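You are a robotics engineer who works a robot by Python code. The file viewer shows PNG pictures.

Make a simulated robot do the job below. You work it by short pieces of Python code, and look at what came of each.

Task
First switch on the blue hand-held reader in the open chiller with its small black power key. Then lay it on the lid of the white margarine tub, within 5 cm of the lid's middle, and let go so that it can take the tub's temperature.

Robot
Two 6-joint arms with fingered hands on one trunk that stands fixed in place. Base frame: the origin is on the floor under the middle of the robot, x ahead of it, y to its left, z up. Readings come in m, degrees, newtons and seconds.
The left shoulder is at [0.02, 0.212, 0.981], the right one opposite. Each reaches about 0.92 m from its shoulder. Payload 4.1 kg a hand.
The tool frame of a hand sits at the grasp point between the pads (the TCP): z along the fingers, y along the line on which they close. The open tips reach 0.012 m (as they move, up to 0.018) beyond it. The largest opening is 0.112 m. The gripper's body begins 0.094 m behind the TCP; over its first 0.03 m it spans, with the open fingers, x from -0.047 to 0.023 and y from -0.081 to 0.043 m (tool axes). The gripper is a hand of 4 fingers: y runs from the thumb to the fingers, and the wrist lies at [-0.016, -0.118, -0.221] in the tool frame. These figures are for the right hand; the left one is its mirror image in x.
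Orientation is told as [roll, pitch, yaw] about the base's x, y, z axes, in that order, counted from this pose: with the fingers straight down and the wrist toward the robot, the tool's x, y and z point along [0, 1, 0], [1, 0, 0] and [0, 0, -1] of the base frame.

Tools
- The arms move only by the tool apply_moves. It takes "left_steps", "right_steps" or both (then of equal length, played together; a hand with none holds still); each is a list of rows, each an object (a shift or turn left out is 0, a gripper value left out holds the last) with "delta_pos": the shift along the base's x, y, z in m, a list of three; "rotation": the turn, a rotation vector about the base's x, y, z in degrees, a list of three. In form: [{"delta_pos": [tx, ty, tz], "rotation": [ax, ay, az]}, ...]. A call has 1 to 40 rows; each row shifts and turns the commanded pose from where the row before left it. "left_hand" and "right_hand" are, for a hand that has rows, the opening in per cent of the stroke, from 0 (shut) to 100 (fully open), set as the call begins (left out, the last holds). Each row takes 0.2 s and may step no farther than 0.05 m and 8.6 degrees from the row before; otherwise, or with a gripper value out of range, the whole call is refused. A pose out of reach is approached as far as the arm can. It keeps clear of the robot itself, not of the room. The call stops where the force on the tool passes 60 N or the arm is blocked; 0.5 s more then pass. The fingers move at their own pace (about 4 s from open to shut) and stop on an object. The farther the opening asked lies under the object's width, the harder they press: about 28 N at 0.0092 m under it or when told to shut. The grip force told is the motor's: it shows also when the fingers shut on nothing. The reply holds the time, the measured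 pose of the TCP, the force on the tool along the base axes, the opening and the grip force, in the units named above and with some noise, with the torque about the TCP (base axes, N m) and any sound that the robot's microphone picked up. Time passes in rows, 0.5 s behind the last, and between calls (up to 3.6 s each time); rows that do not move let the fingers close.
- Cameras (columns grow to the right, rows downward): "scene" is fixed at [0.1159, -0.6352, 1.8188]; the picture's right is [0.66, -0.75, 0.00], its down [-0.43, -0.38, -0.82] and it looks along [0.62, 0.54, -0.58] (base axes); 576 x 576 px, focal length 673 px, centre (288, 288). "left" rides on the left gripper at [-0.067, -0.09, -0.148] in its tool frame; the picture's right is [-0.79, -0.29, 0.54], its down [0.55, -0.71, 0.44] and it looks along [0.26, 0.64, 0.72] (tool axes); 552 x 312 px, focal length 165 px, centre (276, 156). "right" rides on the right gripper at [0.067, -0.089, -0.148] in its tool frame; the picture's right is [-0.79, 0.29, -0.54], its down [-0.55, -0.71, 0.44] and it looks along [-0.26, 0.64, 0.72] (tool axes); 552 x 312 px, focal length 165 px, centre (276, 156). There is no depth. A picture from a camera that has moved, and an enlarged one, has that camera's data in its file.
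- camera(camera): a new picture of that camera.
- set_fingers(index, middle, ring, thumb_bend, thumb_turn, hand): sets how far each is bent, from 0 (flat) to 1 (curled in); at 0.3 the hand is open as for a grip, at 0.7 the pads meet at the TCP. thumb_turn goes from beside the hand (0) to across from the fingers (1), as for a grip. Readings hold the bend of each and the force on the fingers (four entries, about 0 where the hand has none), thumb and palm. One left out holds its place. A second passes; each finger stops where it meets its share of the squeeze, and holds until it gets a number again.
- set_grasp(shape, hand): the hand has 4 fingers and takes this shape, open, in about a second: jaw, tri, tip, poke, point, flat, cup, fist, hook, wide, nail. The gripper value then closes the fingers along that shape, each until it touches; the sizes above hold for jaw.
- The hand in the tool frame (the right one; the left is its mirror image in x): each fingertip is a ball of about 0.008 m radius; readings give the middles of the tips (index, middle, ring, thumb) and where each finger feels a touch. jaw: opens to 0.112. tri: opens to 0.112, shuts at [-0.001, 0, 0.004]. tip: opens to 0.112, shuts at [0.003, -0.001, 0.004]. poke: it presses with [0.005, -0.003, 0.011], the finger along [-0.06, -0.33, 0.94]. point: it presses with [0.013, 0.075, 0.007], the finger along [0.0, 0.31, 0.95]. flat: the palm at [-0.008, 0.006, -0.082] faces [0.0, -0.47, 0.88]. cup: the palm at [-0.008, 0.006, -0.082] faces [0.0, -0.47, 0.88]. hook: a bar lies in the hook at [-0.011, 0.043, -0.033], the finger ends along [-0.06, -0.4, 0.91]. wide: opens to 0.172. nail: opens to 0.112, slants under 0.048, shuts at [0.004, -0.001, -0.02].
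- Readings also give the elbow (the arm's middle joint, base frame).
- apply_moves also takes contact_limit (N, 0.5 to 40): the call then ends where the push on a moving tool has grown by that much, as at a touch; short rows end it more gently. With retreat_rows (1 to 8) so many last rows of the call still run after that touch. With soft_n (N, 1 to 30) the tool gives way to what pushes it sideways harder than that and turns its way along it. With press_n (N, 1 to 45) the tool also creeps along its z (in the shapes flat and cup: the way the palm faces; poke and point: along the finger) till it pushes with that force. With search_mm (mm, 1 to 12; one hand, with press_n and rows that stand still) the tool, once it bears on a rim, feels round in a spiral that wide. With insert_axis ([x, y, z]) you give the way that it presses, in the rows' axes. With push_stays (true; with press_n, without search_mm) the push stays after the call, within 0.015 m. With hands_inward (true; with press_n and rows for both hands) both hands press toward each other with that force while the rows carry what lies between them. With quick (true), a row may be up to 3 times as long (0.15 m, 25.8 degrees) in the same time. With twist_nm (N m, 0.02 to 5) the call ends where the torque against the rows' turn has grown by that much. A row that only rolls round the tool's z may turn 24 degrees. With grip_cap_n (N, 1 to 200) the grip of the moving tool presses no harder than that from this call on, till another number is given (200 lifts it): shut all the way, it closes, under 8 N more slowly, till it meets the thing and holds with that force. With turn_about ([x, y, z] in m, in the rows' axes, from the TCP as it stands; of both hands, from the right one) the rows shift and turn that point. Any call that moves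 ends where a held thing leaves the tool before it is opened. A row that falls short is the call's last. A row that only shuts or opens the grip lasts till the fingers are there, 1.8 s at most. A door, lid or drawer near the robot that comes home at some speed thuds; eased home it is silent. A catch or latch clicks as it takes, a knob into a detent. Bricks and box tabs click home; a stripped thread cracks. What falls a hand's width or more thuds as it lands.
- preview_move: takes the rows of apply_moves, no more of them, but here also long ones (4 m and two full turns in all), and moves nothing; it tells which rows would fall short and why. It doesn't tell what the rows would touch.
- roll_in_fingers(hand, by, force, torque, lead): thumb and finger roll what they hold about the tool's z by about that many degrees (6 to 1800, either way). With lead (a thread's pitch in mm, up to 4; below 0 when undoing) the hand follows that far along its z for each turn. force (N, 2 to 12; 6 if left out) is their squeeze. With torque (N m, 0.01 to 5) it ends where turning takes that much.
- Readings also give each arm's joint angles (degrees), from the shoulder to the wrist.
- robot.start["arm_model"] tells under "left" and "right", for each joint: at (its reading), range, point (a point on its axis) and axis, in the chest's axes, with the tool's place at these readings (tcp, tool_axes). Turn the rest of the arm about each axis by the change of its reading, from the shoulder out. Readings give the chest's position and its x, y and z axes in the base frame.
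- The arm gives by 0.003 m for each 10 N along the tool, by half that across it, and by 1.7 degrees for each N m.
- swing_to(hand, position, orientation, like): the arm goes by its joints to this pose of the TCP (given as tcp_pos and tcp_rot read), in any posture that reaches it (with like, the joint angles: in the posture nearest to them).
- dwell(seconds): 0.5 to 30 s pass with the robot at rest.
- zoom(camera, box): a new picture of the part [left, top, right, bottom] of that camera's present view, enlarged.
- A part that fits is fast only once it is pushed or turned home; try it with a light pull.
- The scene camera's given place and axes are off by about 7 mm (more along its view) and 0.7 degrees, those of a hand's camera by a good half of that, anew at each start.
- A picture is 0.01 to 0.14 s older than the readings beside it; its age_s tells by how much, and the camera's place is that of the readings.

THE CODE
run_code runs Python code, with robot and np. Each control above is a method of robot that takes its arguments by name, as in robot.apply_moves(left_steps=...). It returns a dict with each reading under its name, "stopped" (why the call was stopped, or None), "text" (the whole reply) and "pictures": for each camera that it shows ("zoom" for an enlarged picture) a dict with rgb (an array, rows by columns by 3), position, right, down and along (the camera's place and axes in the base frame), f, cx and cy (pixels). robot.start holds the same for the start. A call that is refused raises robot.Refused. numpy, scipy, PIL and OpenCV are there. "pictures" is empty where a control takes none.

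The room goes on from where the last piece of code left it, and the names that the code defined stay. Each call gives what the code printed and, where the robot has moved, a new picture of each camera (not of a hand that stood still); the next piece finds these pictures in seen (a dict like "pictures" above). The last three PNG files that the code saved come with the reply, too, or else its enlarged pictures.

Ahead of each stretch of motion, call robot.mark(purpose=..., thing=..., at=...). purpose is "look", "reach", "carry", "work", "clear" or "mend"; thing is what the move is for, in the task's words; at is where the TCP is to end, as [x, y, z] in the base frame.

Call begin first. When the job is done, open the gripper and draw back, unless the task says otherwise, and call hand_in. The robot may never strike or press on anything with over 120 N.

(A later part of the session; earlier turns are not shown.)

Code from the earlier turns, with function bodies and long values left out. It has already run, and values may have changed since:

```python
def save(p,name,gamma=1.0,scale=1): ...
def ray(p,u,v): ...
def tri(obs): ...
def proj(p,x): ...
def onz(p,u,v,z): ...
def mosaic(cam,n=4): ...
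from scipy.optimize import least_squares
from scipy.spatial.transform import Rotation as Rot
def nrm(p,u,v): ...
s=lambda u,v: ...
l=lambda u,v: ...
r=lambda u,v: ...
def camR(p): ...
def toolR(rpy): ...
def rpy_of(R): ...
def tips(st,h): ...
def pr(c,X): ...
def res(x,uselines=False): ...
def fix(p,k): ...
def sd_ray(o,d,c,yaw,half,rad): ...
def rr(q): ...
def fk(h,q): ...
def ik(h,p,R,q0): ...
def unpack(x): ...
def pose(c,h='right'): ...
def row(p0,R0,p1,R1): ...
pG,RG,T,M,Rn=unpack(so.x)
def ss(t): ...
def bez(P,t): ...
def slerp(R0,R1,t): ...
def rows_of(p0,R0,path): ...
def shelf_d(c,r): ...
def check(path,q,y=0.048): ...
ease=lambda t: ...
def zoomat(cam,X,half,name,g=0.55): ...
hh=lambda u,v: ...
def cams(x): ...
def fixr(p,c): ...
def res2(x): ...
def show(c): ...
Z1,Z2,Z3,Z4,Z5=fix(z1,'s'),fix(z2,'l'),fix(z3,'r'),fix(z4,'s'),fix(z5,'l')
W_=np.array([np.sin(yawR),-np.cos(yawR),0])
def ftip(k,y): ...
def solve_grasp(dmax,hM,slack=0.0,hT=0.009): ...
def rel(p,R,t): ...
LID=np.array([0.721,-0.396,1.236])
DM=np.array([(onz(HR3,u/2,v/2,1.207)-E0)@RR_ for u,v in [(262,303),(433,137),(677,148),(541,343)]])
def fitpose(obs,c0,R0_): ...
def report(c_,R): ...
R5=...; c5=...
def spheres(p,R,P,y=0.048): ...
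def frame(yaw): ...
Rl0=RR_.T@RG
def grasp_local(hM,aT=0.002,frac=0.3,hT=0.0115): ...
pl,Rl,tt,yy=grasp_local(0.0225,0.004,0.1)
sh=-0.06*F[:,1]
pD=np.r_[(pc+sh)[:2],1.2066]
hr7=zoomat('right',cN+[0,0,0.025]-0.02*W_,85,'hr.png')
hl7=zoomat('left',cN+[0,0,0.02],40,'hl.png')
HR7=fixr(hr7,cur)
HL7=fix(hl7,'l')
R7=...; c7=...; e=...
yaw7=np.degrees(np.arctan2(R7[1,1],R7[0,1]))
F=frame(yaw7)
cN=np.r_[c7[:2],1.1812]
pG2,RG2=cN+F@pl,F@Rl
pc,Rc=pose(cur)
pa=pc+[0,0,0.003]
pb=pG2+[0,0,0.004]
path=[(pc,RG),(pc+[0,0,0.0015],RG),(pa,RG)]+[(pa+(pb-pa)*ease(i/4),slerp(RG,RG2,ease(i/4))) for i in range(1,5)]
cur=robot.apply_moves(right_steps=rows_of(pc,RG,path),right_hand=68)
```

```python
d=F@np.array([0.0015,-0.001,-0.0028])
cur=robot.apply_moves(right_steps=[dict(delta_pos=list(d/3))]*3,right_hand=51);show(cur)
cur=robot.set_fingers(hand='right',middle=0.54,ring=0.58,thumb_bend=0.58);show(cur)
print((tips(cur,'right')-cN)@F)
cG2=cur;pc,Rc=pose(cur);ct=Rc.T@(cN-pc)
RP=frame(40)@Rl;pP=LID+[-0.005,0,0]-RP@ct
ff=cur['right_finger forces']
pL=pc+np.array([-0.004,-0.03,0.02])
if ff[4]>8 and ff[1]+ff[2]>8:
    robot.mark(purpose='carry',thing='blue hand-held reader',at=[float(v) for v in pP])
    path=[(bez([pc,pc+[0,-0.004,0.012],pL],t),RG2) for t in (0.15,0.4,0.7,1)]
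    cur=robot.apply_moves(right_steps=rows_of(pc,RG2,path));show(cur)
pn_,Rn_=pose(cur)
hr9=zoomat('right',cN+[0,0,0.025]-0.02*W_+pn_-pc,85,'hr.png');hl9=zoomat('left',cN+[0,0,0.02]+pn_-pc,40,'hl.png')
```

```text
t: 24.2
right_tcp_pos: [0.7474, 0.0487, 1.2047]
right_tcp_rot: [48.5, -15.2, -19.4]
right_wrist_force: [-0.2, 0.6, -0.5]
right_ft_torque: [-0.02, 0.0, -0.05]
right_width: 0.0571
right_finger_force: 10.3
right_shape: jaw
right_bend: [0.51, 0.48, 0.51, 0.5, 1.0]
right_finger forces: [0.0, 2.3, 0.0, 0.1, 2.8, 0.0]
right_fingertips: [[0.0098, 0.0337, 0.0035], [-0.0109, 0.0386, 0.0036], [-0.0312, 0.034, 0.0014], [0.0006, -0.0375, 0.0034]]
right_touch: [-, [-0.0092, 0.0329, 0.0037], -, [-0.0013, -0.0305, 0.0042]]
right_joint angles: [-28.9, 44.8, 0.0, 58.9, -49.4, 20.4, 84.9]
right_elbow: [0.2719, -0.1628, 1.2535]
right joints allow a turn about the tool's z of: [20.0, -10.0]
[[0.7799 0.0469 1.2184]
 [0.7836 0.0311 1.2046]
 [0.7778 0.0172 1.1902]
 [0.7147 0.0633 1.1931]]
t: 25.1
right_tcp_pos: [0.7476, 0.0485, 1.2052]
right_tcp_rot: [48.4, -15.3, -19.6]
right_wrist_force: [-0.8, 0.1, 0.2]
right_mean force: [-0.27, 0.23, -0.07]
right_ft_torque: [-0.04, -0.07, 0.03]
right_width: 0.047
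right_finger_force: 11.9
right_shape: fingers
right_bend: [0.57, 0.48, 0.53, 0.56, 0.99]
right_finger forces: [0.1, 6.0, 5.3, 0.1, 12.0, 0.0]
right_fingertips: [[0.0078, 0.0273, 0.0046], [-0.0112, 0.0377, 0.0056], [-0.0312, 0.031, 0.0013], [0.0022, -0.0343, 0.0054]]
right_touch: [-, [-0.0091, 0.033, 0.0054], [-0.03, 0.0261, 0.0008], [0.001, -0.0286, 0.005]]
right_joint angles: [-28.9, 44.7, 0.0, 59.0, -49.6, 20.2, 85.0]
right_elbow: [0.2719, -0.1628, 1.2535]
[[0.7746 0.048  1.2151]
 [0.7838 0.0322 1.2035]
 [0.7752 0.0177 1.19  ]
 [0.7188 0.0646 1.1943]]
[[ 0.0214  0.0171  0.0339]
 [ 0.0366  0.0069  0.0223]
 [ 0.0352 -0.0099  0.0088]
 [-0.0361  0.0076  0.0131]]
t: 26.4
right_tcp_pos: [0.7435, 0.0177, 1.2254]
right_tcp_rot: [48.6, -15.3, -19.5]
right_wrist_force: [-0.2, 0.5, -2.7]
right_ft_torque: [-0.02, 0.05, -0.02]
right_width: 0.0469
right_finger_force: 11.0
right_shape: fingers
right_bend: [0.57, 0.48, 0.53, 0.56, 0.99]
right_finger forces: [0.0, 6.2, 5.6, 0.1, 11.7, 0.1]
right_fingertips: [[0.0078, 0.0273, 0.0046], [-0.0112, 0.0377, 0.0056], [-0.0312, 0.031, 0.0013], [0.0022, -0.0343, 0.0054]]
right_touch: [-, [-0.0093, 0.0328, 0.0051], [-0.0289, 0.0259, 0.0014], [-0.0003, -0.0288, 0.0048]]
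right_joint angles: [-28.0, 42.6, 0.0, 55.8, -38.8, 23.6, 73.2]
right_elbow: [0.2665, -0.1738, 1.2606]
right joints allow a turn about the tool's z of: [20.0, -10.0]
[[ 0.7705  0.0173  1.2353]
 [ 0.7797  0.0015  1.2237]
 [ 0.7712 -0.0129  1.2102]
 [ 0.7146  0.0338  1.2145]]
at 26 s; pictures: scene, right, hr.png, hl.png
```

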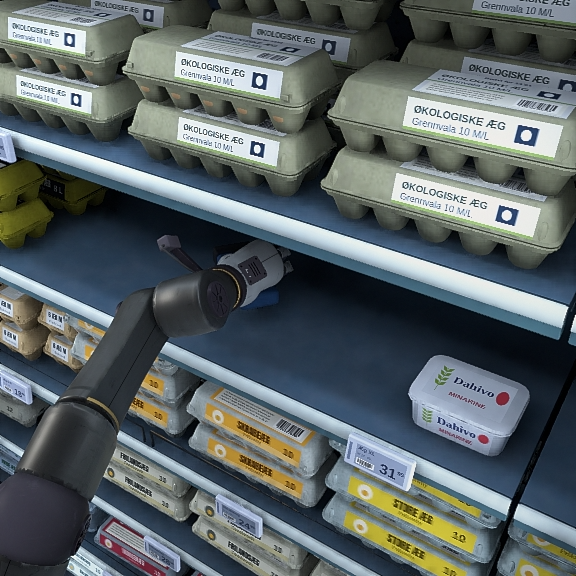

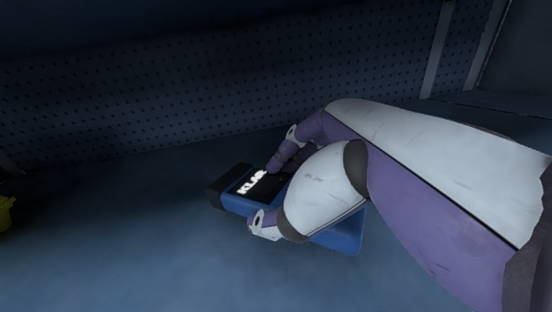

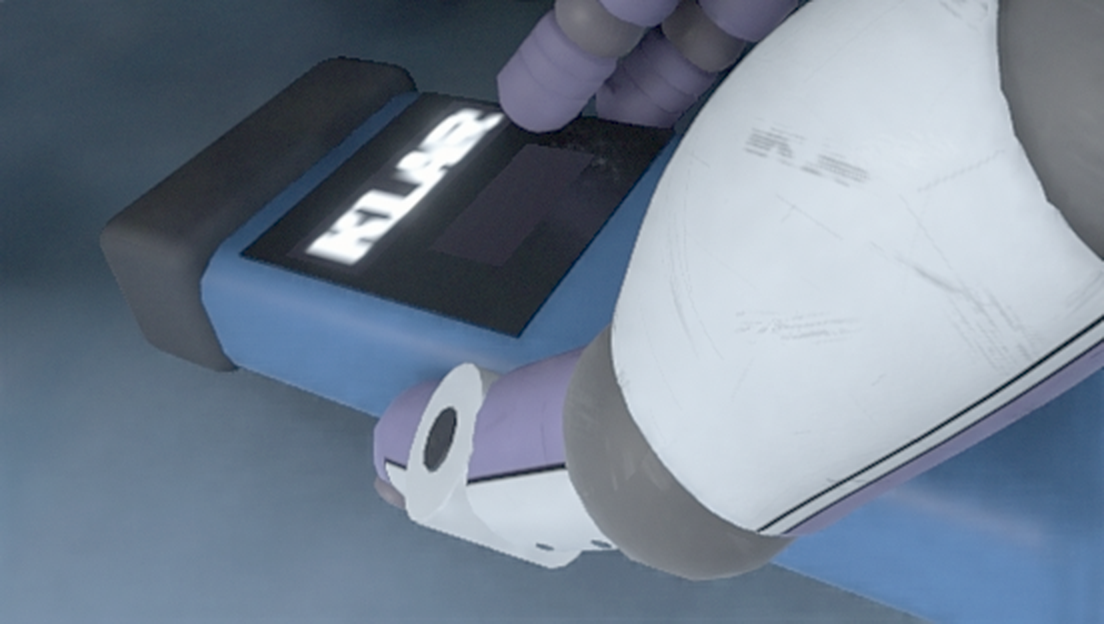

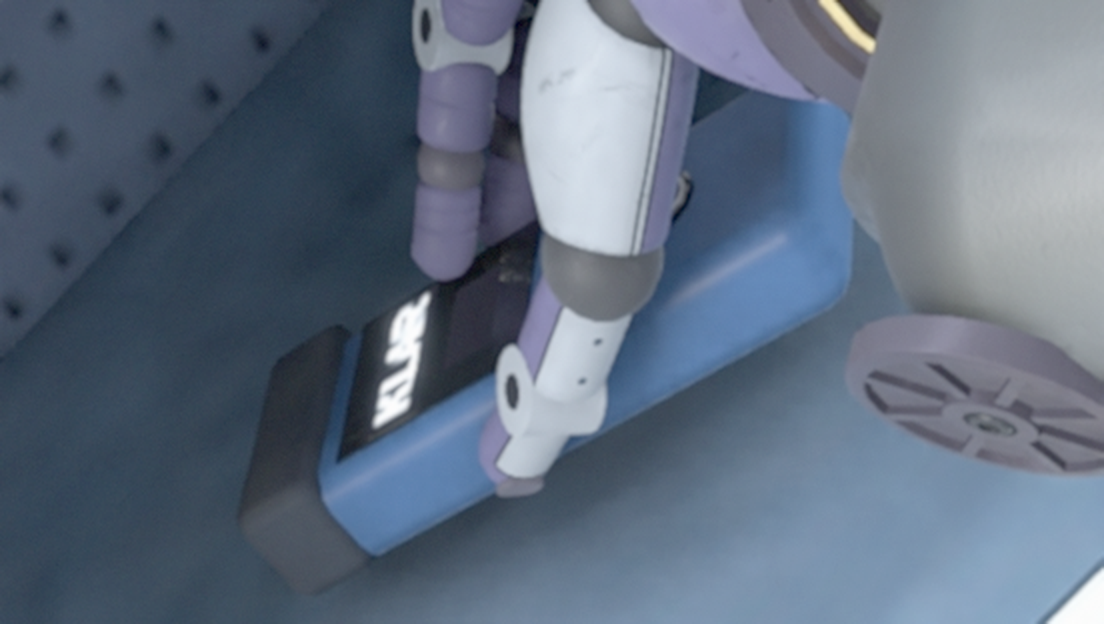

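```python
HR9=fixr(hr9,cur);HL9=fix(hl9,'l')
c9,R9,e=fitpose([(HR9,DM[i],(u/2,v/2)) for i,(u,v) in ((0,(240,255)),(1,(423,92)),(2,(679,127)),(3,(519,338)))]+[(HL9,DM[i],(u/2,v/2)) for i,(u,v) in ((0,(337,461)),(1,(364,326)))],cN,F);print(e);report(c9,R9)
print('tips',(tips(cur,'right')-c9)@R9)
pc,Rc=pose(cur);ct=Rc.T@(c9-pc);Rrel=Rc.T@R9
RP=frame(41)@Rl;pP=LID+[-0.005,0,0]-RP@ct
pHv=pP+[0,0,0.018]
N=16
path=[(bez([pc,pc+[-0.005,-0.10,0.035],pHv+[0.008,0.22,0.004],pHv],ease(i/N)),slerp(RG2,RP,ease(i/N))) for i in range(1,N+1)]
check(path,cur['right_joint angles'],0.036)
for p,R in path:
    cs=np.array([p+R@(ct+Rrel@[w,a,0]) for a in (-0.082,0.082) for w in (-0.031,0.031)]);print('min y %.3f  min z %.4f'%(cs[:,1].min(),cs[:,2].min()))
rows=rows_of(pc,RG2,path);print(max(np.linalg.norm(r_['delta_pos']) for r_ in rows),robot.preview_move(right_steps=rows)['text'])
hr9b=zoomat('right',cN+[0,0,0.025]-0.02*W_+pn_-pose(cG2)[0],85,'hr.png')
```

```text
[-0.3  0.3  0.4 -0.6  0.5  0.2  0.1 -0.3 -0.7  2.  -0.7  1.2]
underside middle [0.7431 0.0133 1.2023] yaw 60.6 pitch -3.2 roll -0.9
corner z [np.float64(1.2075), np.float64(1.2065), np.float64(1.1982), np.float64(1.1972)]
tips [[ 0.0214  0.015   0.0342]
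 [ 0.0374  0.0065  0.0223]
 [ 0.0372 -0.0095  0.0079]
 [-0.035   0.0032  0.0118]]
[0.743 0.009 1.228] [-28.  42.  57. -40.  23.  74.] err 0.0000 reach 0.635 elb [ 0.26 -0.18  1.26] T 0.024 wrist 0.036
[ 0.742 -0.004  1.233] [-27.  41.  58. -41.  24.  75.] err 0.0000 reach 0.634 elb [ 0.26 -0.19  1.27] T 0.029 wrist 0.034
[ 0.741 -0.02   1.238] [-26.  39.  59. -42.  24.  76.] err 0.0000 reach 0.632 elb [ 0.26 -0.19  1.27] T 0.034 cam 0.032
[ 0.74  -0.039  1.244] [-25.  38.  60. -43.  24.  77.] err 0.0000 reach 0.630 elb [ 0.25 -0.2   1.27] T 0.040 cam 0.026
[ 0.738 -0.061  1.25 ] [-24.  36.  61. -43.  25.  77.] err 0.0000 reach 0.629 elb [ 0.25 -0.21  1.28] T 0.045 cam 0.020
[ 0.736 -0.085  1.255] [-23.  34.  62. -44.  25.  78.] err 0.0000 reach 0.627 elb [ 0.24 -0.22  1.28] T 0.051 cam 0.014
[ 0.734 -0.112  1.261] [-21.  32.  63. -44.  25.  77.] err 0.0000 reach 0.625 elb [ 0.23 -0.23  1.29] T 0.057 cam 0.009
[ 0.732 -0.142  1.266] [-20.  31.  63. -43.  26.  76.] err 0.0000 reach 0.624 elb [ 0.23 -0.25  1.29] T 0.062 cam 0.004
[ 0.73  -0.174  1.27 ] [-18.  29.  63. -42.  26.  74.] err 0.0000 reach 0.624 elb [ 0.22 -0.26  1.29] T 0.066 cam 0.000
[ 0.727 -0.209  1.273] [-15.  28.  62. -39.  27.  71.] err 0.0000 reach 0.624 elb [ 0.22 -0.27  1.29] T 0.069 cam -0.001
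[ 0.725 -0.244  1.275] [-13.  27.  61. -36.  28.  67.] err 0.0000 reach 0.626 elb [ 0.22 -0.28  1.29] T 0.071 cam 0.000
[ 0.723 -0.28   1.277] [-10.  27.  58. -31.  29.  62.] err 0.0000 reach 0.629 elb [ 0.22 -0.29  1.29] T 0.073 cam 0.003
[ 0.721 -0.315  1.277] [ -7.  27.  54. -26.  31.  57.] err 0.0000 reach 0.633 elb [ 0.22 -0.3   1.28] T 0.073 cam 0.007
[ 0.72  -0.347  1.278] [ -4.  28.  50. -22.  33.  52.] err 0.0000 reach 0.638 elb [ 0.23 -0.31  1.28] T 0.073 cam 0.011
[ 0.719 -0.373  1.277] [ -2.  29.  45. -18.  36.  47.] err 0.0000 reach 0.643 elb [ 0.23 -0.31  1.27] T 0.073 cam 0.014
[ 0.718 -0.392  1.277] [  0.  30.  41. -15.  38.  44.] err 0.0000 reach 0.647 elb [ 0.24 -0.32  1.27] T 0.073 cam 0.017
min y -0.082  min z 1.2002
min y -0.094  min z 1.2044
min y -0.110  min z 1.2096
min y -0.129  min z 1.2154
min y -0.150  min z 1.2213
min y -0.174  min z 1.2272
min y -0.200  min z 1.2327
min y -0.229  min z 1.2376
min y -0.260  min z 1.2416
min y -0.293  min z 1.2448
min y -0.327  min z 1.2471
min y -0.362  min z 1.2485
min y -0.396  min z 1.2491
min y -0.427  min z 1.2493
min y -0.452  min z 1.2491
min y -0.471  min z 1.2488
0.03603558479715313 every row is in reach
right fingertips at the last pose, as now bent (base frame): [[0.743, -0.402, 1.287], [0.747, -0.42, 1.275], [0.732, -0.43, 1.262], [0.698, -0.365, 1.266]]
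at 26 s; pictures: scene, hr.png
```

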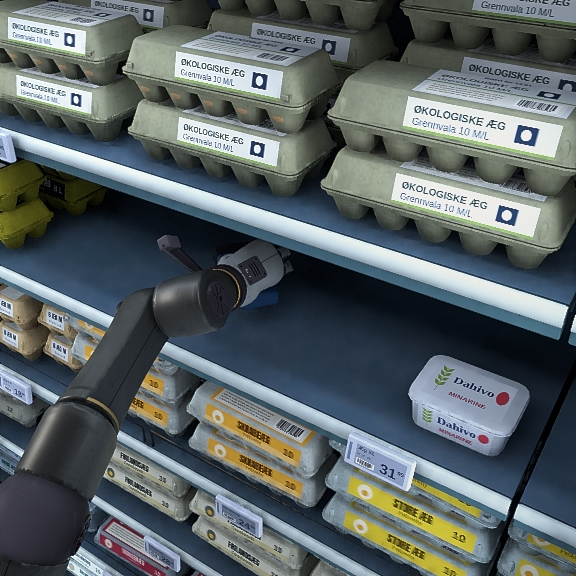

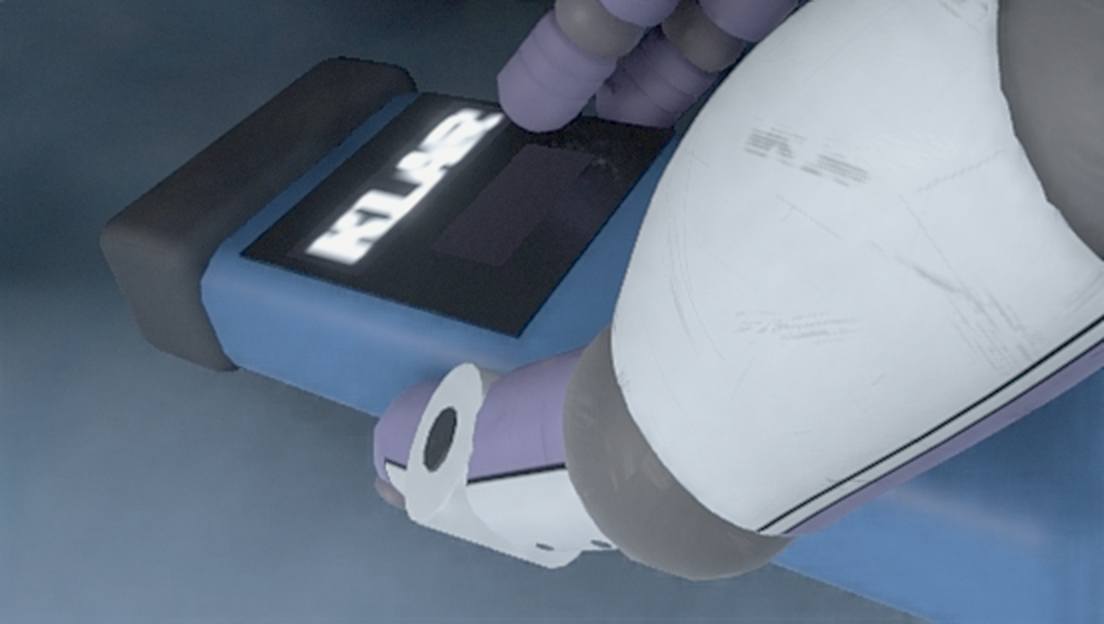

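```python
LID=np.array([0.7225,-0.395,1.235])
RP=frame(40)@Rrel.T;pP=LID+[-0.004,0,0]-RP@ct
pHv=pP+[0,0,0.02]
print(rpy_of(RP),pP)
Rlev=frame(60.6)@Rrel.T
def Rat(t): return Rot.from_euler('z',(40-60.6)*ease(t)**1.5,degrees=True).as_matrix()@slerp(RG2,Rlev,ss(t*1.5))
path=[(bez([pc,pc+[-0.02,-0.10,0.028],pHv+[-0.022,0.22,0.004],pHv],ease(i/N)),Rat(i/N)) for i in range(1,N+1)]
check(path,cur['right_joint angles'],0.036)
for p,R in path[7:]:
    cs=np.array([p+R@(ct+Rrel@[w,a,0]) for a in (-0.082,0.082) for w in (-0.031,0.031)]);print('min y %.3f  min z %.4f'%(cs[:,1].min(),cs[:,2].min()))
rows=rows_of(pc,RG2,path);print(max(np.linalg.norm(r_['delta_pos']) for r_ in rows),robot.preview_move(right_steps=rows)['text'])
```

```text
[ 51.754  -16.7451 -40.97  ] [ 0.7192 -0.3916  1.2582]
[0.742 0.009 1.228] [-27.  41.  57. -38.  23.  73.] err 0.0000 reach 0.634 elb [ 0.26 -0.18  1.26] T 0.024 wrist 0.037
[ 0.739 -0.004  1.231] [-27.  40.  59. -38.  22.  72.] err 0.0000 reach 0.631 elb [ 0.26 -0.19  1.27] T 0.027 wrist 0.037
[ 0.736 -0.02   1.236] [-26.  38.  61. -38.  22.  72.] err 0.0000 reach 0.626 elb [ 0.25 -0.2   1.27] T 0.032 cam 0.035
[ 0.732 -0.039  1.241] [-25.  36.  63. -38.  21.  72.] err 0.0000 reach 0.622 elb [ 0.24 -0.21  1.28] T 0.037 cam 0.031
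[ 0.728 -0.061  1.247] [-23.  33.  66. -39.  20.  73.] err 0.0000 reach 0.617 elb [ 0.24 -0.22  1.29] T 0.042 cam 0.026
[ 0.723 -0.085  1.253] [-22.  31.  68. -39.  19.  73.] err 0.0000 reach 0.612 elb [ 0.23 -0.24  1.29] T 0.048 cam 0.021
[ 0.719 -0.112  1.258] [-20.  29.  69. -39.  18.  73.] err 0.0000 reach 0.608 elb [ 0.22 -0.25  1.3 ] T 0.054 cam 0.018
[ 0.716 -0.142  1.264] [-18.  27.  70. -38.  18.  71.] err 0.0000 reach 0.605 elb [ 0.21 -0.26  1.3 ] T 0.059 cam 0.017
[ 0.713 -0.174  1.269] [-16.  25.  70. -35.  19.  69.] err 0.0000 reach 0.604 elb [ 0.2  -0.27  1.3 ] T 0.064 cam 0.018
[ 0.711 -0.208  1.272] [-14.  24.  69. -31.  20.  64.] err 0.0000 reach 0.605 elb [ 0.2  -0.28  1.3 ] T 0.068 cam 0.020
[ 0.711 -0.244  1.275] [-11.  24.  66. -27.  21.  59.] err 0.0000 reach 0.609 elb [ 0.2  -0.29  1.3 ] T 0.070 cam 0.022
[ 0.712 -0.28   1.277] [ -8.  24.  63. -21.  24.  54.] err 0.0000 reach 0.614 elb [ 0.2 -0.3  1.3] T 0.072 cam 0.023
[ 0.713 -0.315  1.278] [ -5.  25.  58. -17.  26.  48.] err 0.0000 reach 0.621 elb [ 0.21 -0.31  1.29] T 0.073 cam 0.025
[ 0.715 -0.346  1.279] [ -2.  26.  53. -13.  29.  44.] err 0.0000 reach 0.629 elb [ 0.22 -0.31  1.28] T 0.074 cam 0.025
[ 0.717 -0.373  1.278] [ 0. 28. 47. -9. 32. 40.] err 0.0000 reach 0.636 elb [ 0.23 -0.32  1.27] T 0.074 cam 0.026
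[ 0.719 -0.392  1.278] [ 2. 29. 43. -7. 35. 38.] err 0.0000 reach 0.642 elb [ 0.23 -0.32  1.27] T 0.073 cam 0.026
min y -0.230  min z 1.2398
min y -0.261  min z 1.2450
min y -0.294  min z 1.2491
min y -0.329  min z 1.2521
min y -0.364  min z 1.2540
min y -0.397  min z 1.2550
min y -0.428  min z 1.2554
min y -0.453  min z 1.2553
min y -0.471  min z 1.2550
0.035977036039061265 every row is in reach
right fingertips at the last pose, as now bent (base frame): [[0.744, -0.401, 1.289], [0.749, -0.418, 1.277], [0.736, -0.429, 1.263], [0.699, -0.365, 1.266]]
at 26 s; pictures: scene
```

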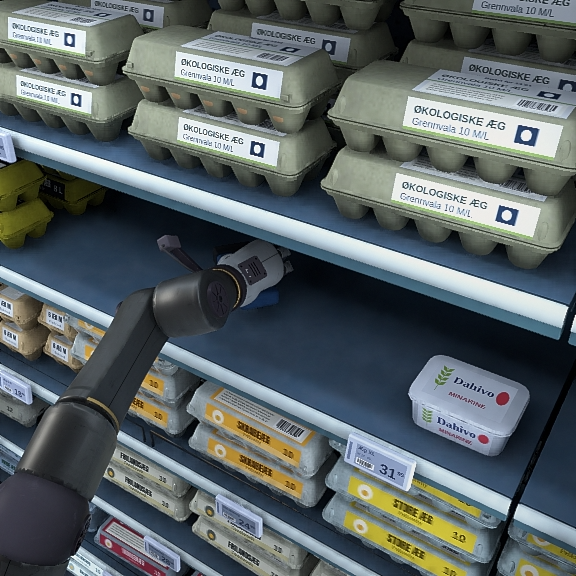

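```python
robot.mark(purpose='carry',thing='blue hand-held reader',at=[float(v) for v in pP])
cur=robot.apply_moves(right_steps=rows);show(cur)
hs10=zoomat('scene',LID+[0,0,0.01],100,'hs.png',0.7);hr10=zoomat('right',LID+[0,0,0.02],110,'hr.png',0.7)
```

```text
t: 30.1
right_tcp_pos: [0.7188, -0.3902, 1.2768]
right_tcp_rot: [51.7, -16.9, -41.0]
right_wrist_force: [0.2, 0.1, -2.7]
right_ft_torque: [-0.03, 0.04, 0.0]
right_width: 0.0469
right_finger_force: 12.0
right_shape: fingers
right_bend: [0.57, 0.48, 0.53, 0.56, 0.99]
right_finger forces: [0.0, 6.2, 5.6, 0.0, 11.7, 0.1]
right_fingertips: [[0.0078, 0.0273, 0.0046], [-0.0112, 0.0377, 0.0056], [-0.0312, 0.031, 0.0013], [0.0022, -0.0343, 0.0054]]
right_touch: [-, [-0.0086, 0.0325, 0.0051], [-0.0292, 0.0262, 0.0005], [0.0005, -0.0292, 0.0053]]
right_joint angles: [1.6, 29.0, 0.0, 44.0, -7.7, 33.6, 38.8]
right_elbow: [0.2286, -0.3234, 1.2684]
right joints allow a turn about the tool's z of: [20.0, -40.0]
[[ 0.7433 -0.4003  1.2879]
 [ 0.747  -0.4181  1.276 ]
 [ 0.7347 -0.4283  1.2616]
 [ 0.6981 -0.3648  1.2653]]
at 30 s; pictures: scene, right, hs.png, hr.png
```

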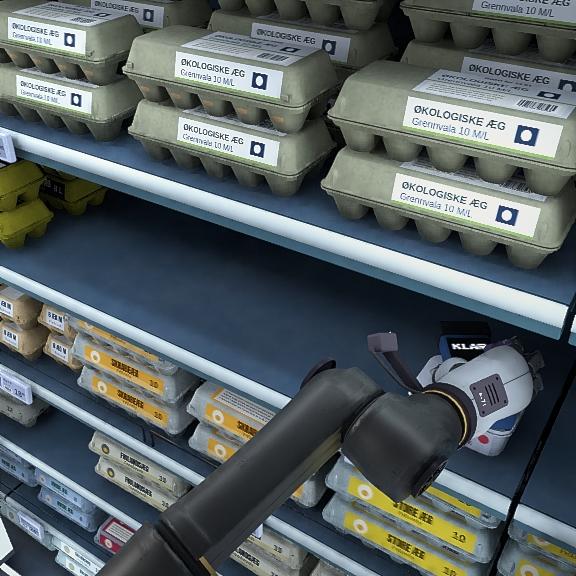

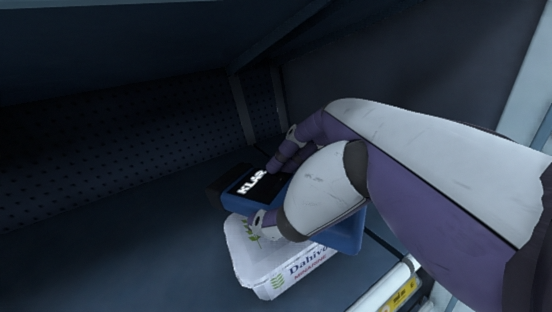

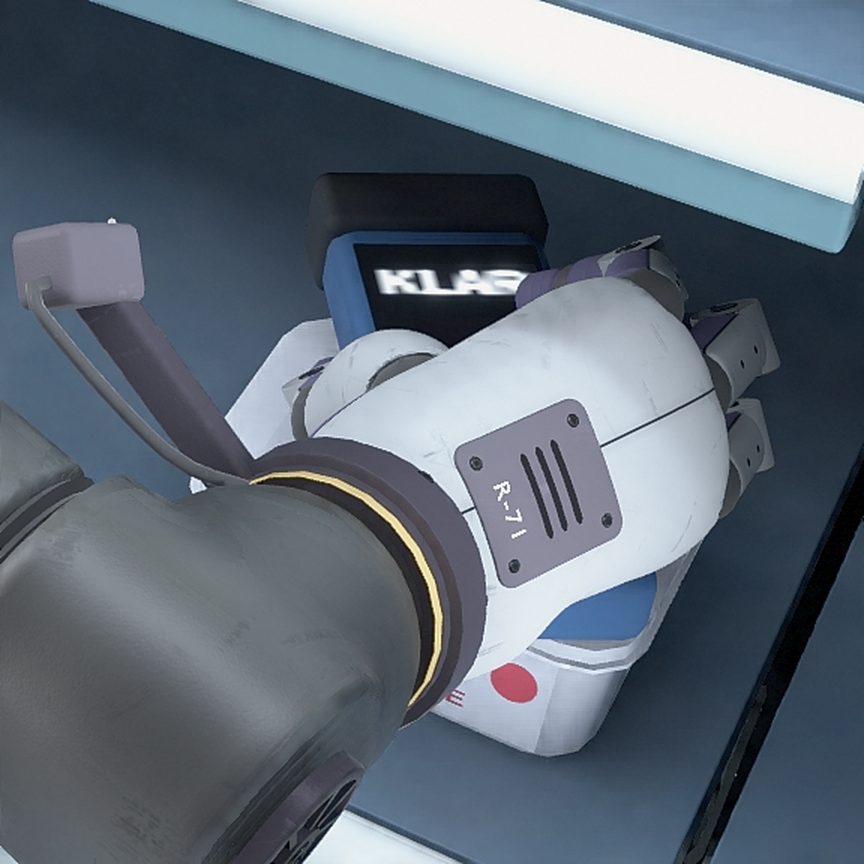

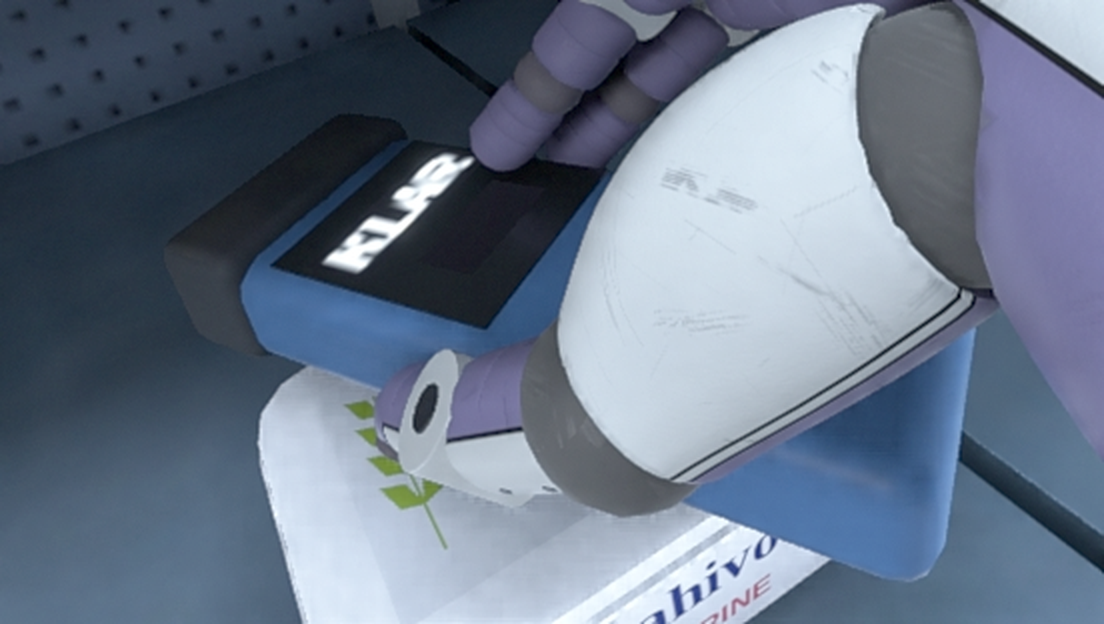

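```python
HR10=fixr(hr10,cur);HS10=fix(hs10,'s')
stem=tri([(Z4,159,215),(HR10,446/2,548/2)]);print(stem)
zl=stem[0][2]
LID=np.mean([onz(Z4,*uv,zl) for uv in [(191,118),(463,213),(399,334),(113,221)]],0);print(LID)
pc,Rc=pose(cur)
c10,R10,e=fitpose([(HR10,DM[i],(u/2,v/2)) for i,(u,v) in ((0,(270,265)),(1,(413,141)),(2,(610,168)),(3,(486,329)))]+[(HS10,DM[i],(u/1.5,v/1.5)) for i,(u,v) in ((0,(353,244)),(1,(536,245)))],pc+Rc@ct,Rc@Rrel);print(e);report(c10,R10);report(pc+Rc@ct,Rc@Rrel)
```

```text
(array([ 0.6971, -0.3587,  1.2311]), [np.float64(0.0013), np.float64(0.0013)])
[ 0.7264 -0.3936  1.2311]
[ 0.5  0.2  0.  -0.7 -0.1  0.5 -0.1 -0.4 -1.5 -0.  -1.7  0. ]
underside middle [ 0.7183 -0.3933  1.2543] yaw 39.9 pitch 0.3 roll -0.4
corner z [np.float64(1.2541), np.float64(1.2536), np.float64(1.255), np.float64(1.2545)]
underside middle [ 0.7181 -0.3937  1.2536] yaw 40.0 pitch -0.0 roll 0.2
corner z [np.float64(1.2535), np.float64(1.2537), np.float64(1.2535), np.float64(1.2536)]
at 30 s; pictures: none, as the robot has not moved
```

```python
rows=[dict(delta_pos=[0.002,0,-0.005])]*3+[dict(delta_pos=[0,0,-0.003])]+[dict(delta_pos=[0,0,-0.0015])]*7
cur=robot.apply_moves(right_steps=rows,contact_limit=2.5);show(cur)
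hs11=zoomat('scene',LID+[0,0,0.01],100,'hs.png',0.7);hr11=zoomat('right',LID+[0,0,0.01],110,'hr.png',0.7)
pc,Rc=pose(cur);report(pc+Rc@ct,Rc@Rrel)
```

```text
t: 32.1
right_tcp_pos: [0.7258, -0.3899, 1.2587]
right_tcp_rot: [51.7, -16.9, -41.0]
right_wrist_force: [-0.7, -0.5, -1.5]
right_ft_torque: [-0.02, -0.02, -0.03]
right_width: 0.0465
right_finger_force: 12.0
right_shape: fingers
right_bend: [0.57, 0.48, 0.53, 0.57, 0.99]
right_finger forces: [0.1, 6.4, 5.6, 0.0, 11.9, 0.0]
right_fingertips: [[0.0078, 0.0273, 0.0046], [-0.0112, 0.0377, 0.0056], [-0.0312, 0.031, 0.0013], [0.003, -0.0355, 0.0049]]
right_touch: [-, [-0.01, 0.0326, 0.0053], [-0.0297, 0.0266, 0.001], [0.0017, -0.0292, 0.005]]
right_joint angles: [2.4, 29.3, 0.0, 47.1, -7.0, 30.2, 38.2]
right_elbow: [0.2338, -0.3278, 1.2661]
right joints allow a turn about the tool's z of: [20.0, -40.0]
stopped in row 7 (right hand): the force on the tool changed by as much as was asked; the commanded pose now lies on the row's line, as far along as the tool got
[[ 0.7503 -0.4     1.2698]
 [ 0.754  -0.4178  1.2579]
 [ 0.7417 -0.428   1.2435]
 [ 0.7041 -0.3634  1.2477]]
underside middle [ 0.7251 -0.3934  1.2355] yaw 40.0 pitch -0.0 roll 0.2
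corner z [np.float64(1.2354), np.float64(1.2356), np.float64(1.2354), np.float64(1.2355)]
at 32 s; pictures: scene, right, hs.png, hr.png
```

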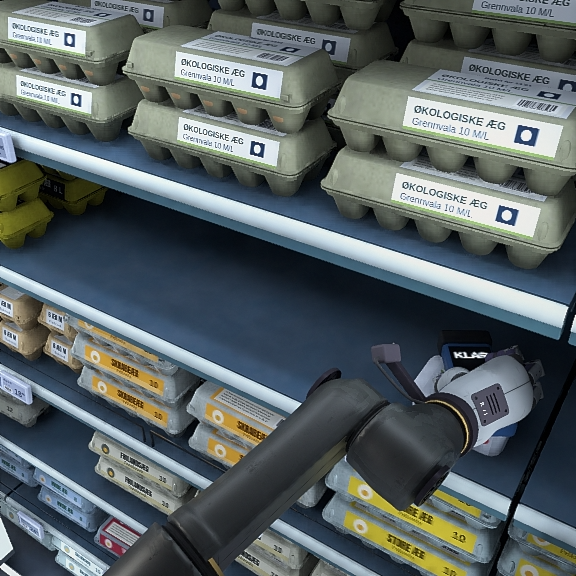

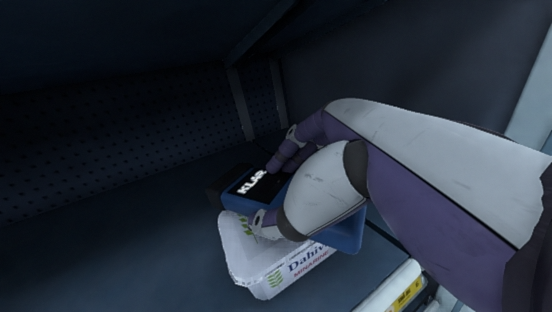

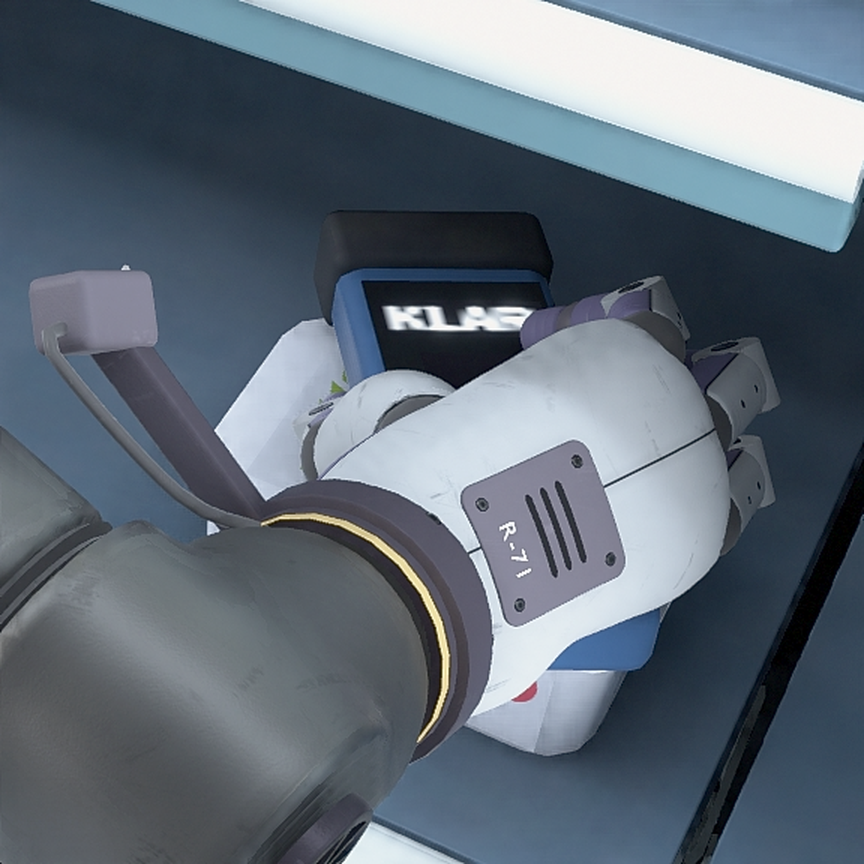

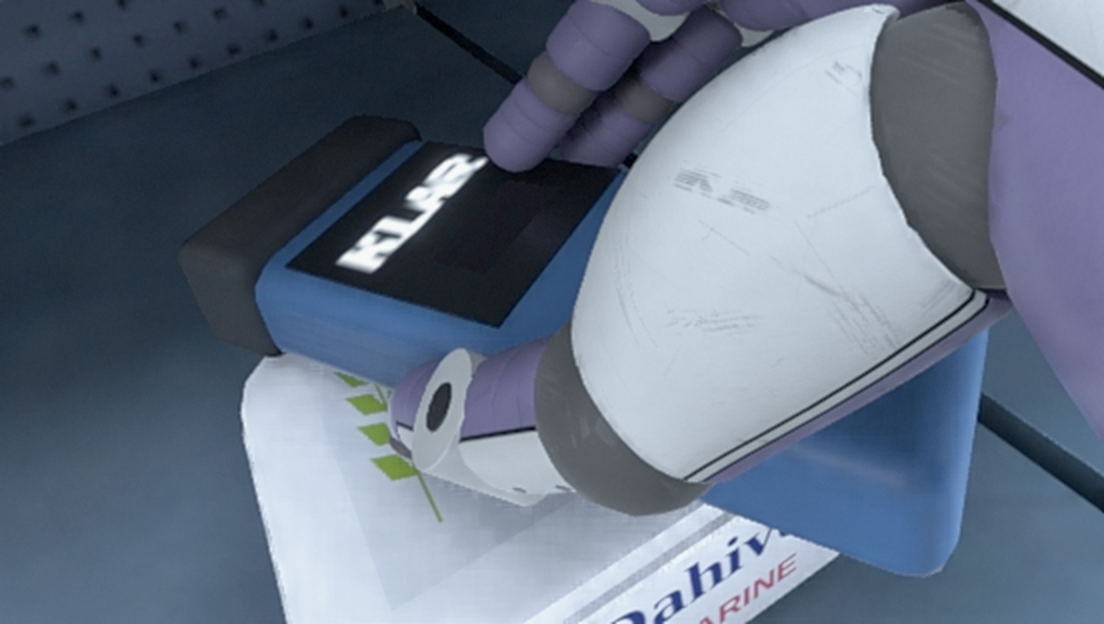

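```python
F=frame(40);cP=pc+Rc@ct
pa=pc+[0,0,0.005]
pE=np.array([0.56,-0.43,1.31]);RE=toolR([38,-10,-32])
M_=9
path=[(pc,RP),(pc+[0,0,0.002],RP),(pa,RP)]+[(bez([pa,pa-0.03*F[:,1]+[0,0,0.03],pE+[0.08,-0.005,-0.005],pE],ease(i/M_)),slerp(RP,RE,ss((i-3)/(M_-3)))) for i in range(1,M_+1)]
check(path,cur['right_joint angles'],0.048)
for p,R in path: print(((p+np.array([ftip(2,0.048),ftip(3,-0.048)])@R.T-cP)@F).ravel())
rows=rows_of(pc,RP,path);print(robot.preview_move(right_steps=rows)['text'])
```

```text
[ 0.726 -0.39   1.259] [ 2. 29. 47. -7. 30. 38.] err 0.0000 reach 0.635 elb [ 0.23 -0.33  1.27] T 0.050 cam 0.032
[ 0.726 -0.39   1.261] [ 2. 29. 47. -7. 31. 38.] err 0.0000 reach 0.636 elb [ 0.23 -0.33  1.27] T 0.052 cam 0.031
[ 0.726 -0.39   1.264] [ 2. 30. 46. -7. 32. 38.] err 0.0000 reach 0.638 elb [ 0.24 -0.32  1.27] T 0.055 cam 0.029
[ 0.721 -0.394  1.269] [ 2. 29. 45. -7. 33. 38.] err 0.0000 reach 0.638 elb [ 0.23 -0.33  1.27] T 0.061 cam 0.029
[ 0.712 -0.399  1.277] [ 3. 28. 45. -6. 34. 37.] err 0.0000 reach 0.638 elb [ 0.23 -0.33  1.27] T 0.068 cam 0.034
[ 0.697 -0.407  1.285] [ 3. 26. 46. -4. 35. 35.] err 0.0000 reach 0.636 elb [ 0.21 -0.33  1.28] T 0.077 knuck 0.039
[ 0.676 -0.415  1.293] [ 4. 23. 47. -3. 37. 34.] err 0.0000 reach 0.634 elb [ 0.2  -0.34  1.28] T 0.085 knuck 0.030
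[ 0.651 -0.422  1.299] [ 5. 21. 46. -2. 43. 31.] err 0.0000 reach 0.635 elb [ 0.19 -0.34  1.29] T 0.092 knuck 0.025
[ 0.624 -0.428  1.304] [ 5. 20. 44. -2. 50. 29.] err 0.0000 reach 0.638 elb [ 0.18 -0.34  1.29] R 0.103 knuck 0.031
[ 0.597 -0.43   1.307] [ 5. 18. 42. -3. 56. 27.] err 0.0000 reach 0.641 elb [ 0.17 -0.34  1.3 ] R 0.106 knuck 0.044
[ 0.574 -0.431  1.309] [ 5. 16. 42. -4. 61. 26.] err 0.0000 reach 0.641 elb [ 0.16 -0.34  1.3 ] R 0.112 knuck 0.058
[ 0.56 -0.43  1.31] [ 5. 14. 44. -4. 62. 26.] err 0.0000 reach 0.638 elb [ 0.15 -0.34  1.31] R 0.117 knuck 0.069
[ 0.0536 -0.0088  0.0125 -0.0476 -0.0018  0.008 ]
[ 0.0536 -0.0088  0.0145 -0.0476 -0.0018  0.01  ]
[ 0.0536 -0.0088  0.0175 -0.0476 -0.0018  0.013 ]
[ 0.0534 -0.0147  0.0228 -0.0479 -0.0076  0.0183]
[ 0.052  -0.0257  0.0306 -0.0493 -0.0186  0.026 ]
[ 0.0482 -0.042   0.0389 -0.053  -0.0349  0.0344]
[ 0.0413 -0.0627  0.0467 -0.06   -0.0565  0.0424]
[ 0.0308 -0.0861  0.0529 -0.0707 -0.082   0.0496]
[ 0.0171 -0.1098  0.0575 -0.0844 -0.1083  0.0554]
[ 0.0019 -0.1313  0.0604 -0.0996 -0.1323  0.0598]
[-0.0122 -0.1482  0.0622 -0.1137 -0.1511  0.0627]
[-0.0219 -0.1588  0.0631 -0.1234 -0.1624  0.0642]
every row is in reach
right fingertips at the last pose, as now bent (base frame): [[0.587, -0.437, 1.317], [0.591, -0.456, 1.305], [0.577, -0.469, 1.296], [0.534, -0.408, 1.302]]
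at 32 s; pictures: scene
```

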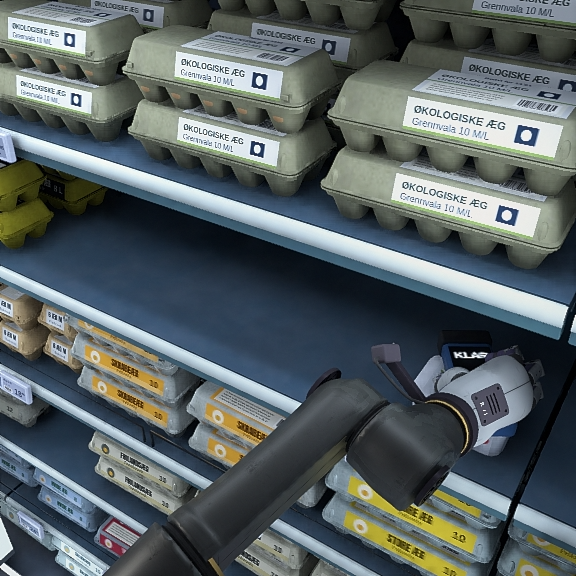

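```python
robot.mark(purpose='clear',thing='blue hand-held reader',at=[float(v) for v in pE])
cur=robot.apply_moves(right_steps=[dict(delta_pos=[0,0,z]) for z in (0.0008,0.0012,0.0015,0.0015)],right_hand=72);show(cur)
if max(cur['right_finger forces'])<1.0 and cur['right_width']>0.072:
    cur=robot.apply_moves(right_steps=rows[3:],right_hand=90);show(cur)
hs12=zoomat('scene',LID+[0,0,0.01],90,'hs.png',0.7);hr12=zoomat('right',LID+[0,0,0.01],70,'hr.png',0.7)
```

```text
t: 34.4
right_tcp_pos: [0.7275, -0.3892, 1.263]
right_tcp_rot: [51.8, -16.8, -41.1]
right_wrist_force: [0.0, 0.0, 0.6]
right_ft_torque: [-0.01, -0.05, -0.03]
right_width: 0.0825
right_finger_force: 0.1
right_shape: jaw
right_bend: [0.41, 0.41, 0.41, 0.4, 0.99]
right_finger forces: [0.0, 0.0, 0.0, 0.0, 0.0, 0.1]
right_fingertips: [[0.0101, 0.0477, 0.0054], [-0.0109, 0.049, 0.0047], [-0.0333, 0.0487, 0.0001], [-0.0009, -0.0502, 0.0028]]
right_joint angles: [2.1, 29.6, 0.0, 45.7, -7.3, 31.3, 38.5]
right_elbow: [0.2344, -0.3255, 1.2647]
right joints allow a turn about the tool's z of: [20.0, -40.0]
[[ 0.7678 -0.4104  1.2812]
 [ 0.7633 -0.4245  1.2662]
 [ 0.7549 -0.4403  1.252 ]
 [ 0.6929 -0.3568  1.2462]]
t: 36.7
right_tcp_pos: [0.5609, -0.4303, 1.3092]
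right_tcp_rot: [38.2, -10.2, -32.2]
right_wrist_force: [-0.5, 0.3, -0.9]
right_ft_torque: [-0.02, 0.0, 0.01]
right_width: 0.1014
right_finger_force: 0.1
right_shape: jaw
right_bend: [0.34, 0.34, 0.34, 0.34, 0.98]
right_finger forces: [0.0, 0.1, 0.1, 0.0, 0.1, 0.0]
right_fingertips: [[0.0107, 0.0587, 0.0054], [-0.0113, 0.0577, 0.0047], [-0.0344, 0.0583, -0.0006], [0.0001, -0.0587, 0.0035]]
right_joint angles: [4.8, 13.8, 0.0, 45.0, -4.1, 60.9, 26.0]
right_elbow: [0.1436, -0.3425, 1.3073]
right joints allow a turn about the tool's z of: [30.0, -40.0]
[[ 0.6157 -0.4509  1.3219]
 [ 0.6074 -0.4666  1.3089]
 [ 0.598  -0.486   1.2991]
 [ 0.5136 -0.3979  1.2962]]
at 37 s; pictures: scene, right, hs.png, hr.png
```

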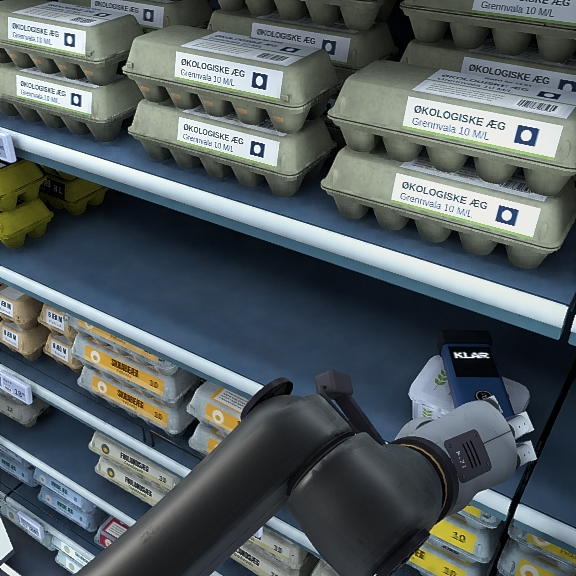

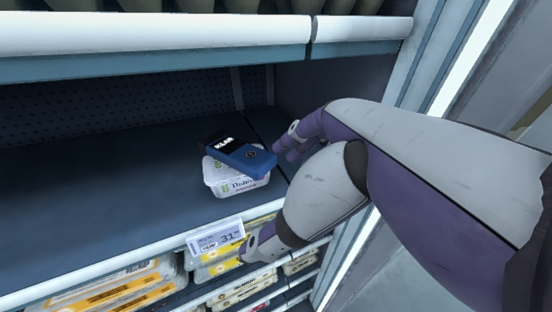

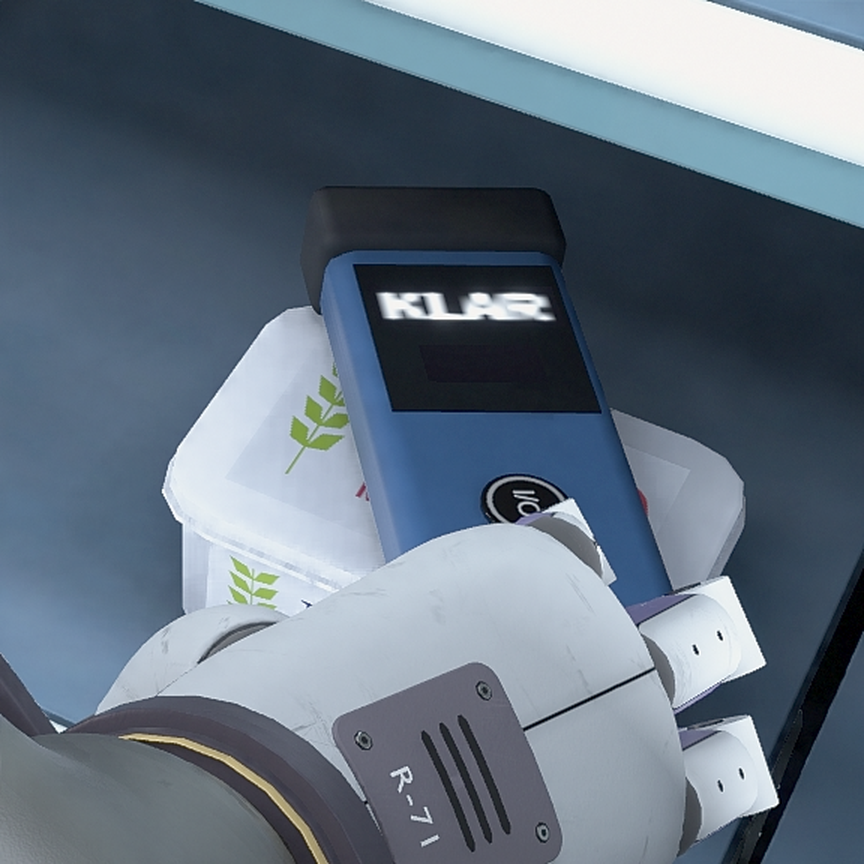

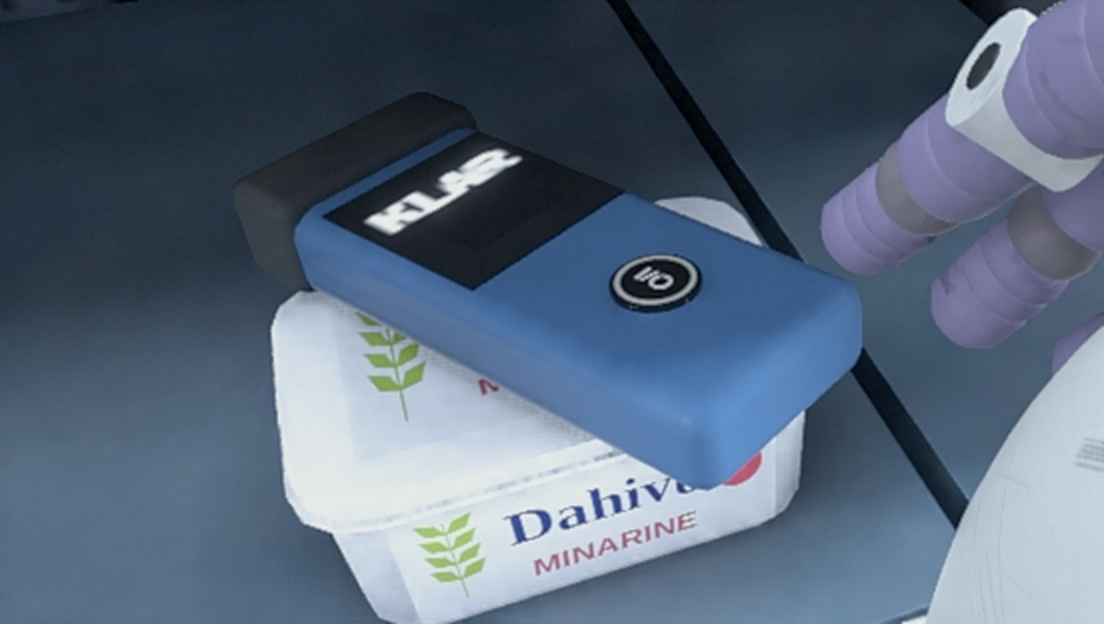

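```python
HR12=fixr(hr12,cur);HS12=fix(hs12,'s')
c12,R12,e=fitpose([(HR12,DM[i],(u/2,v/2)) for i,(u,v) in enumerate([(321,217),(477,130),(626,192),(473,291)])]+[(HS12,DM[i],(u/1.5,v/1.5)) for i,(u,v) in enumerate([(353,264),(551,266),(602,413),(393,411)])],cP,F);print(e);report(c12,R12)
print('offset',np.linalg.norm((c12-LID)[:2]),'tub shift',onz(HS12,286/1.5,473/1.5,1.233)-onz(Z4,159,215,1.233))
cur=robot.dwell(seconds=3);print([x for x in cur['text'].splitlines() if x.startswith(('t:','heard'))])
hs13=zoomat('scene',LID+[0,0,0.02],70,'hs.png',0.7)
```

```text
[ 0.4 -0.1 -0.2  0.5  0.4 -0.1 -0.1  0.3 -0.1 -0.5 -0.1 -0.7  0.1 -0.3
 -0.4 -0.4]
underside middle [ 0.7301 -0.395   1.2344] yaw 40.0 pitch 0.4 roll -0.3
corner z [np.float64(1.2339), np.float64(1.2337), np.float64(1.2352), np.float64(1.2349)]
offset 0.003945710456824404 tub shift [-0.0004 -0.0001  0.    ]
['t: 39.7']
at 40 s; pictures: scene, hs.png
```

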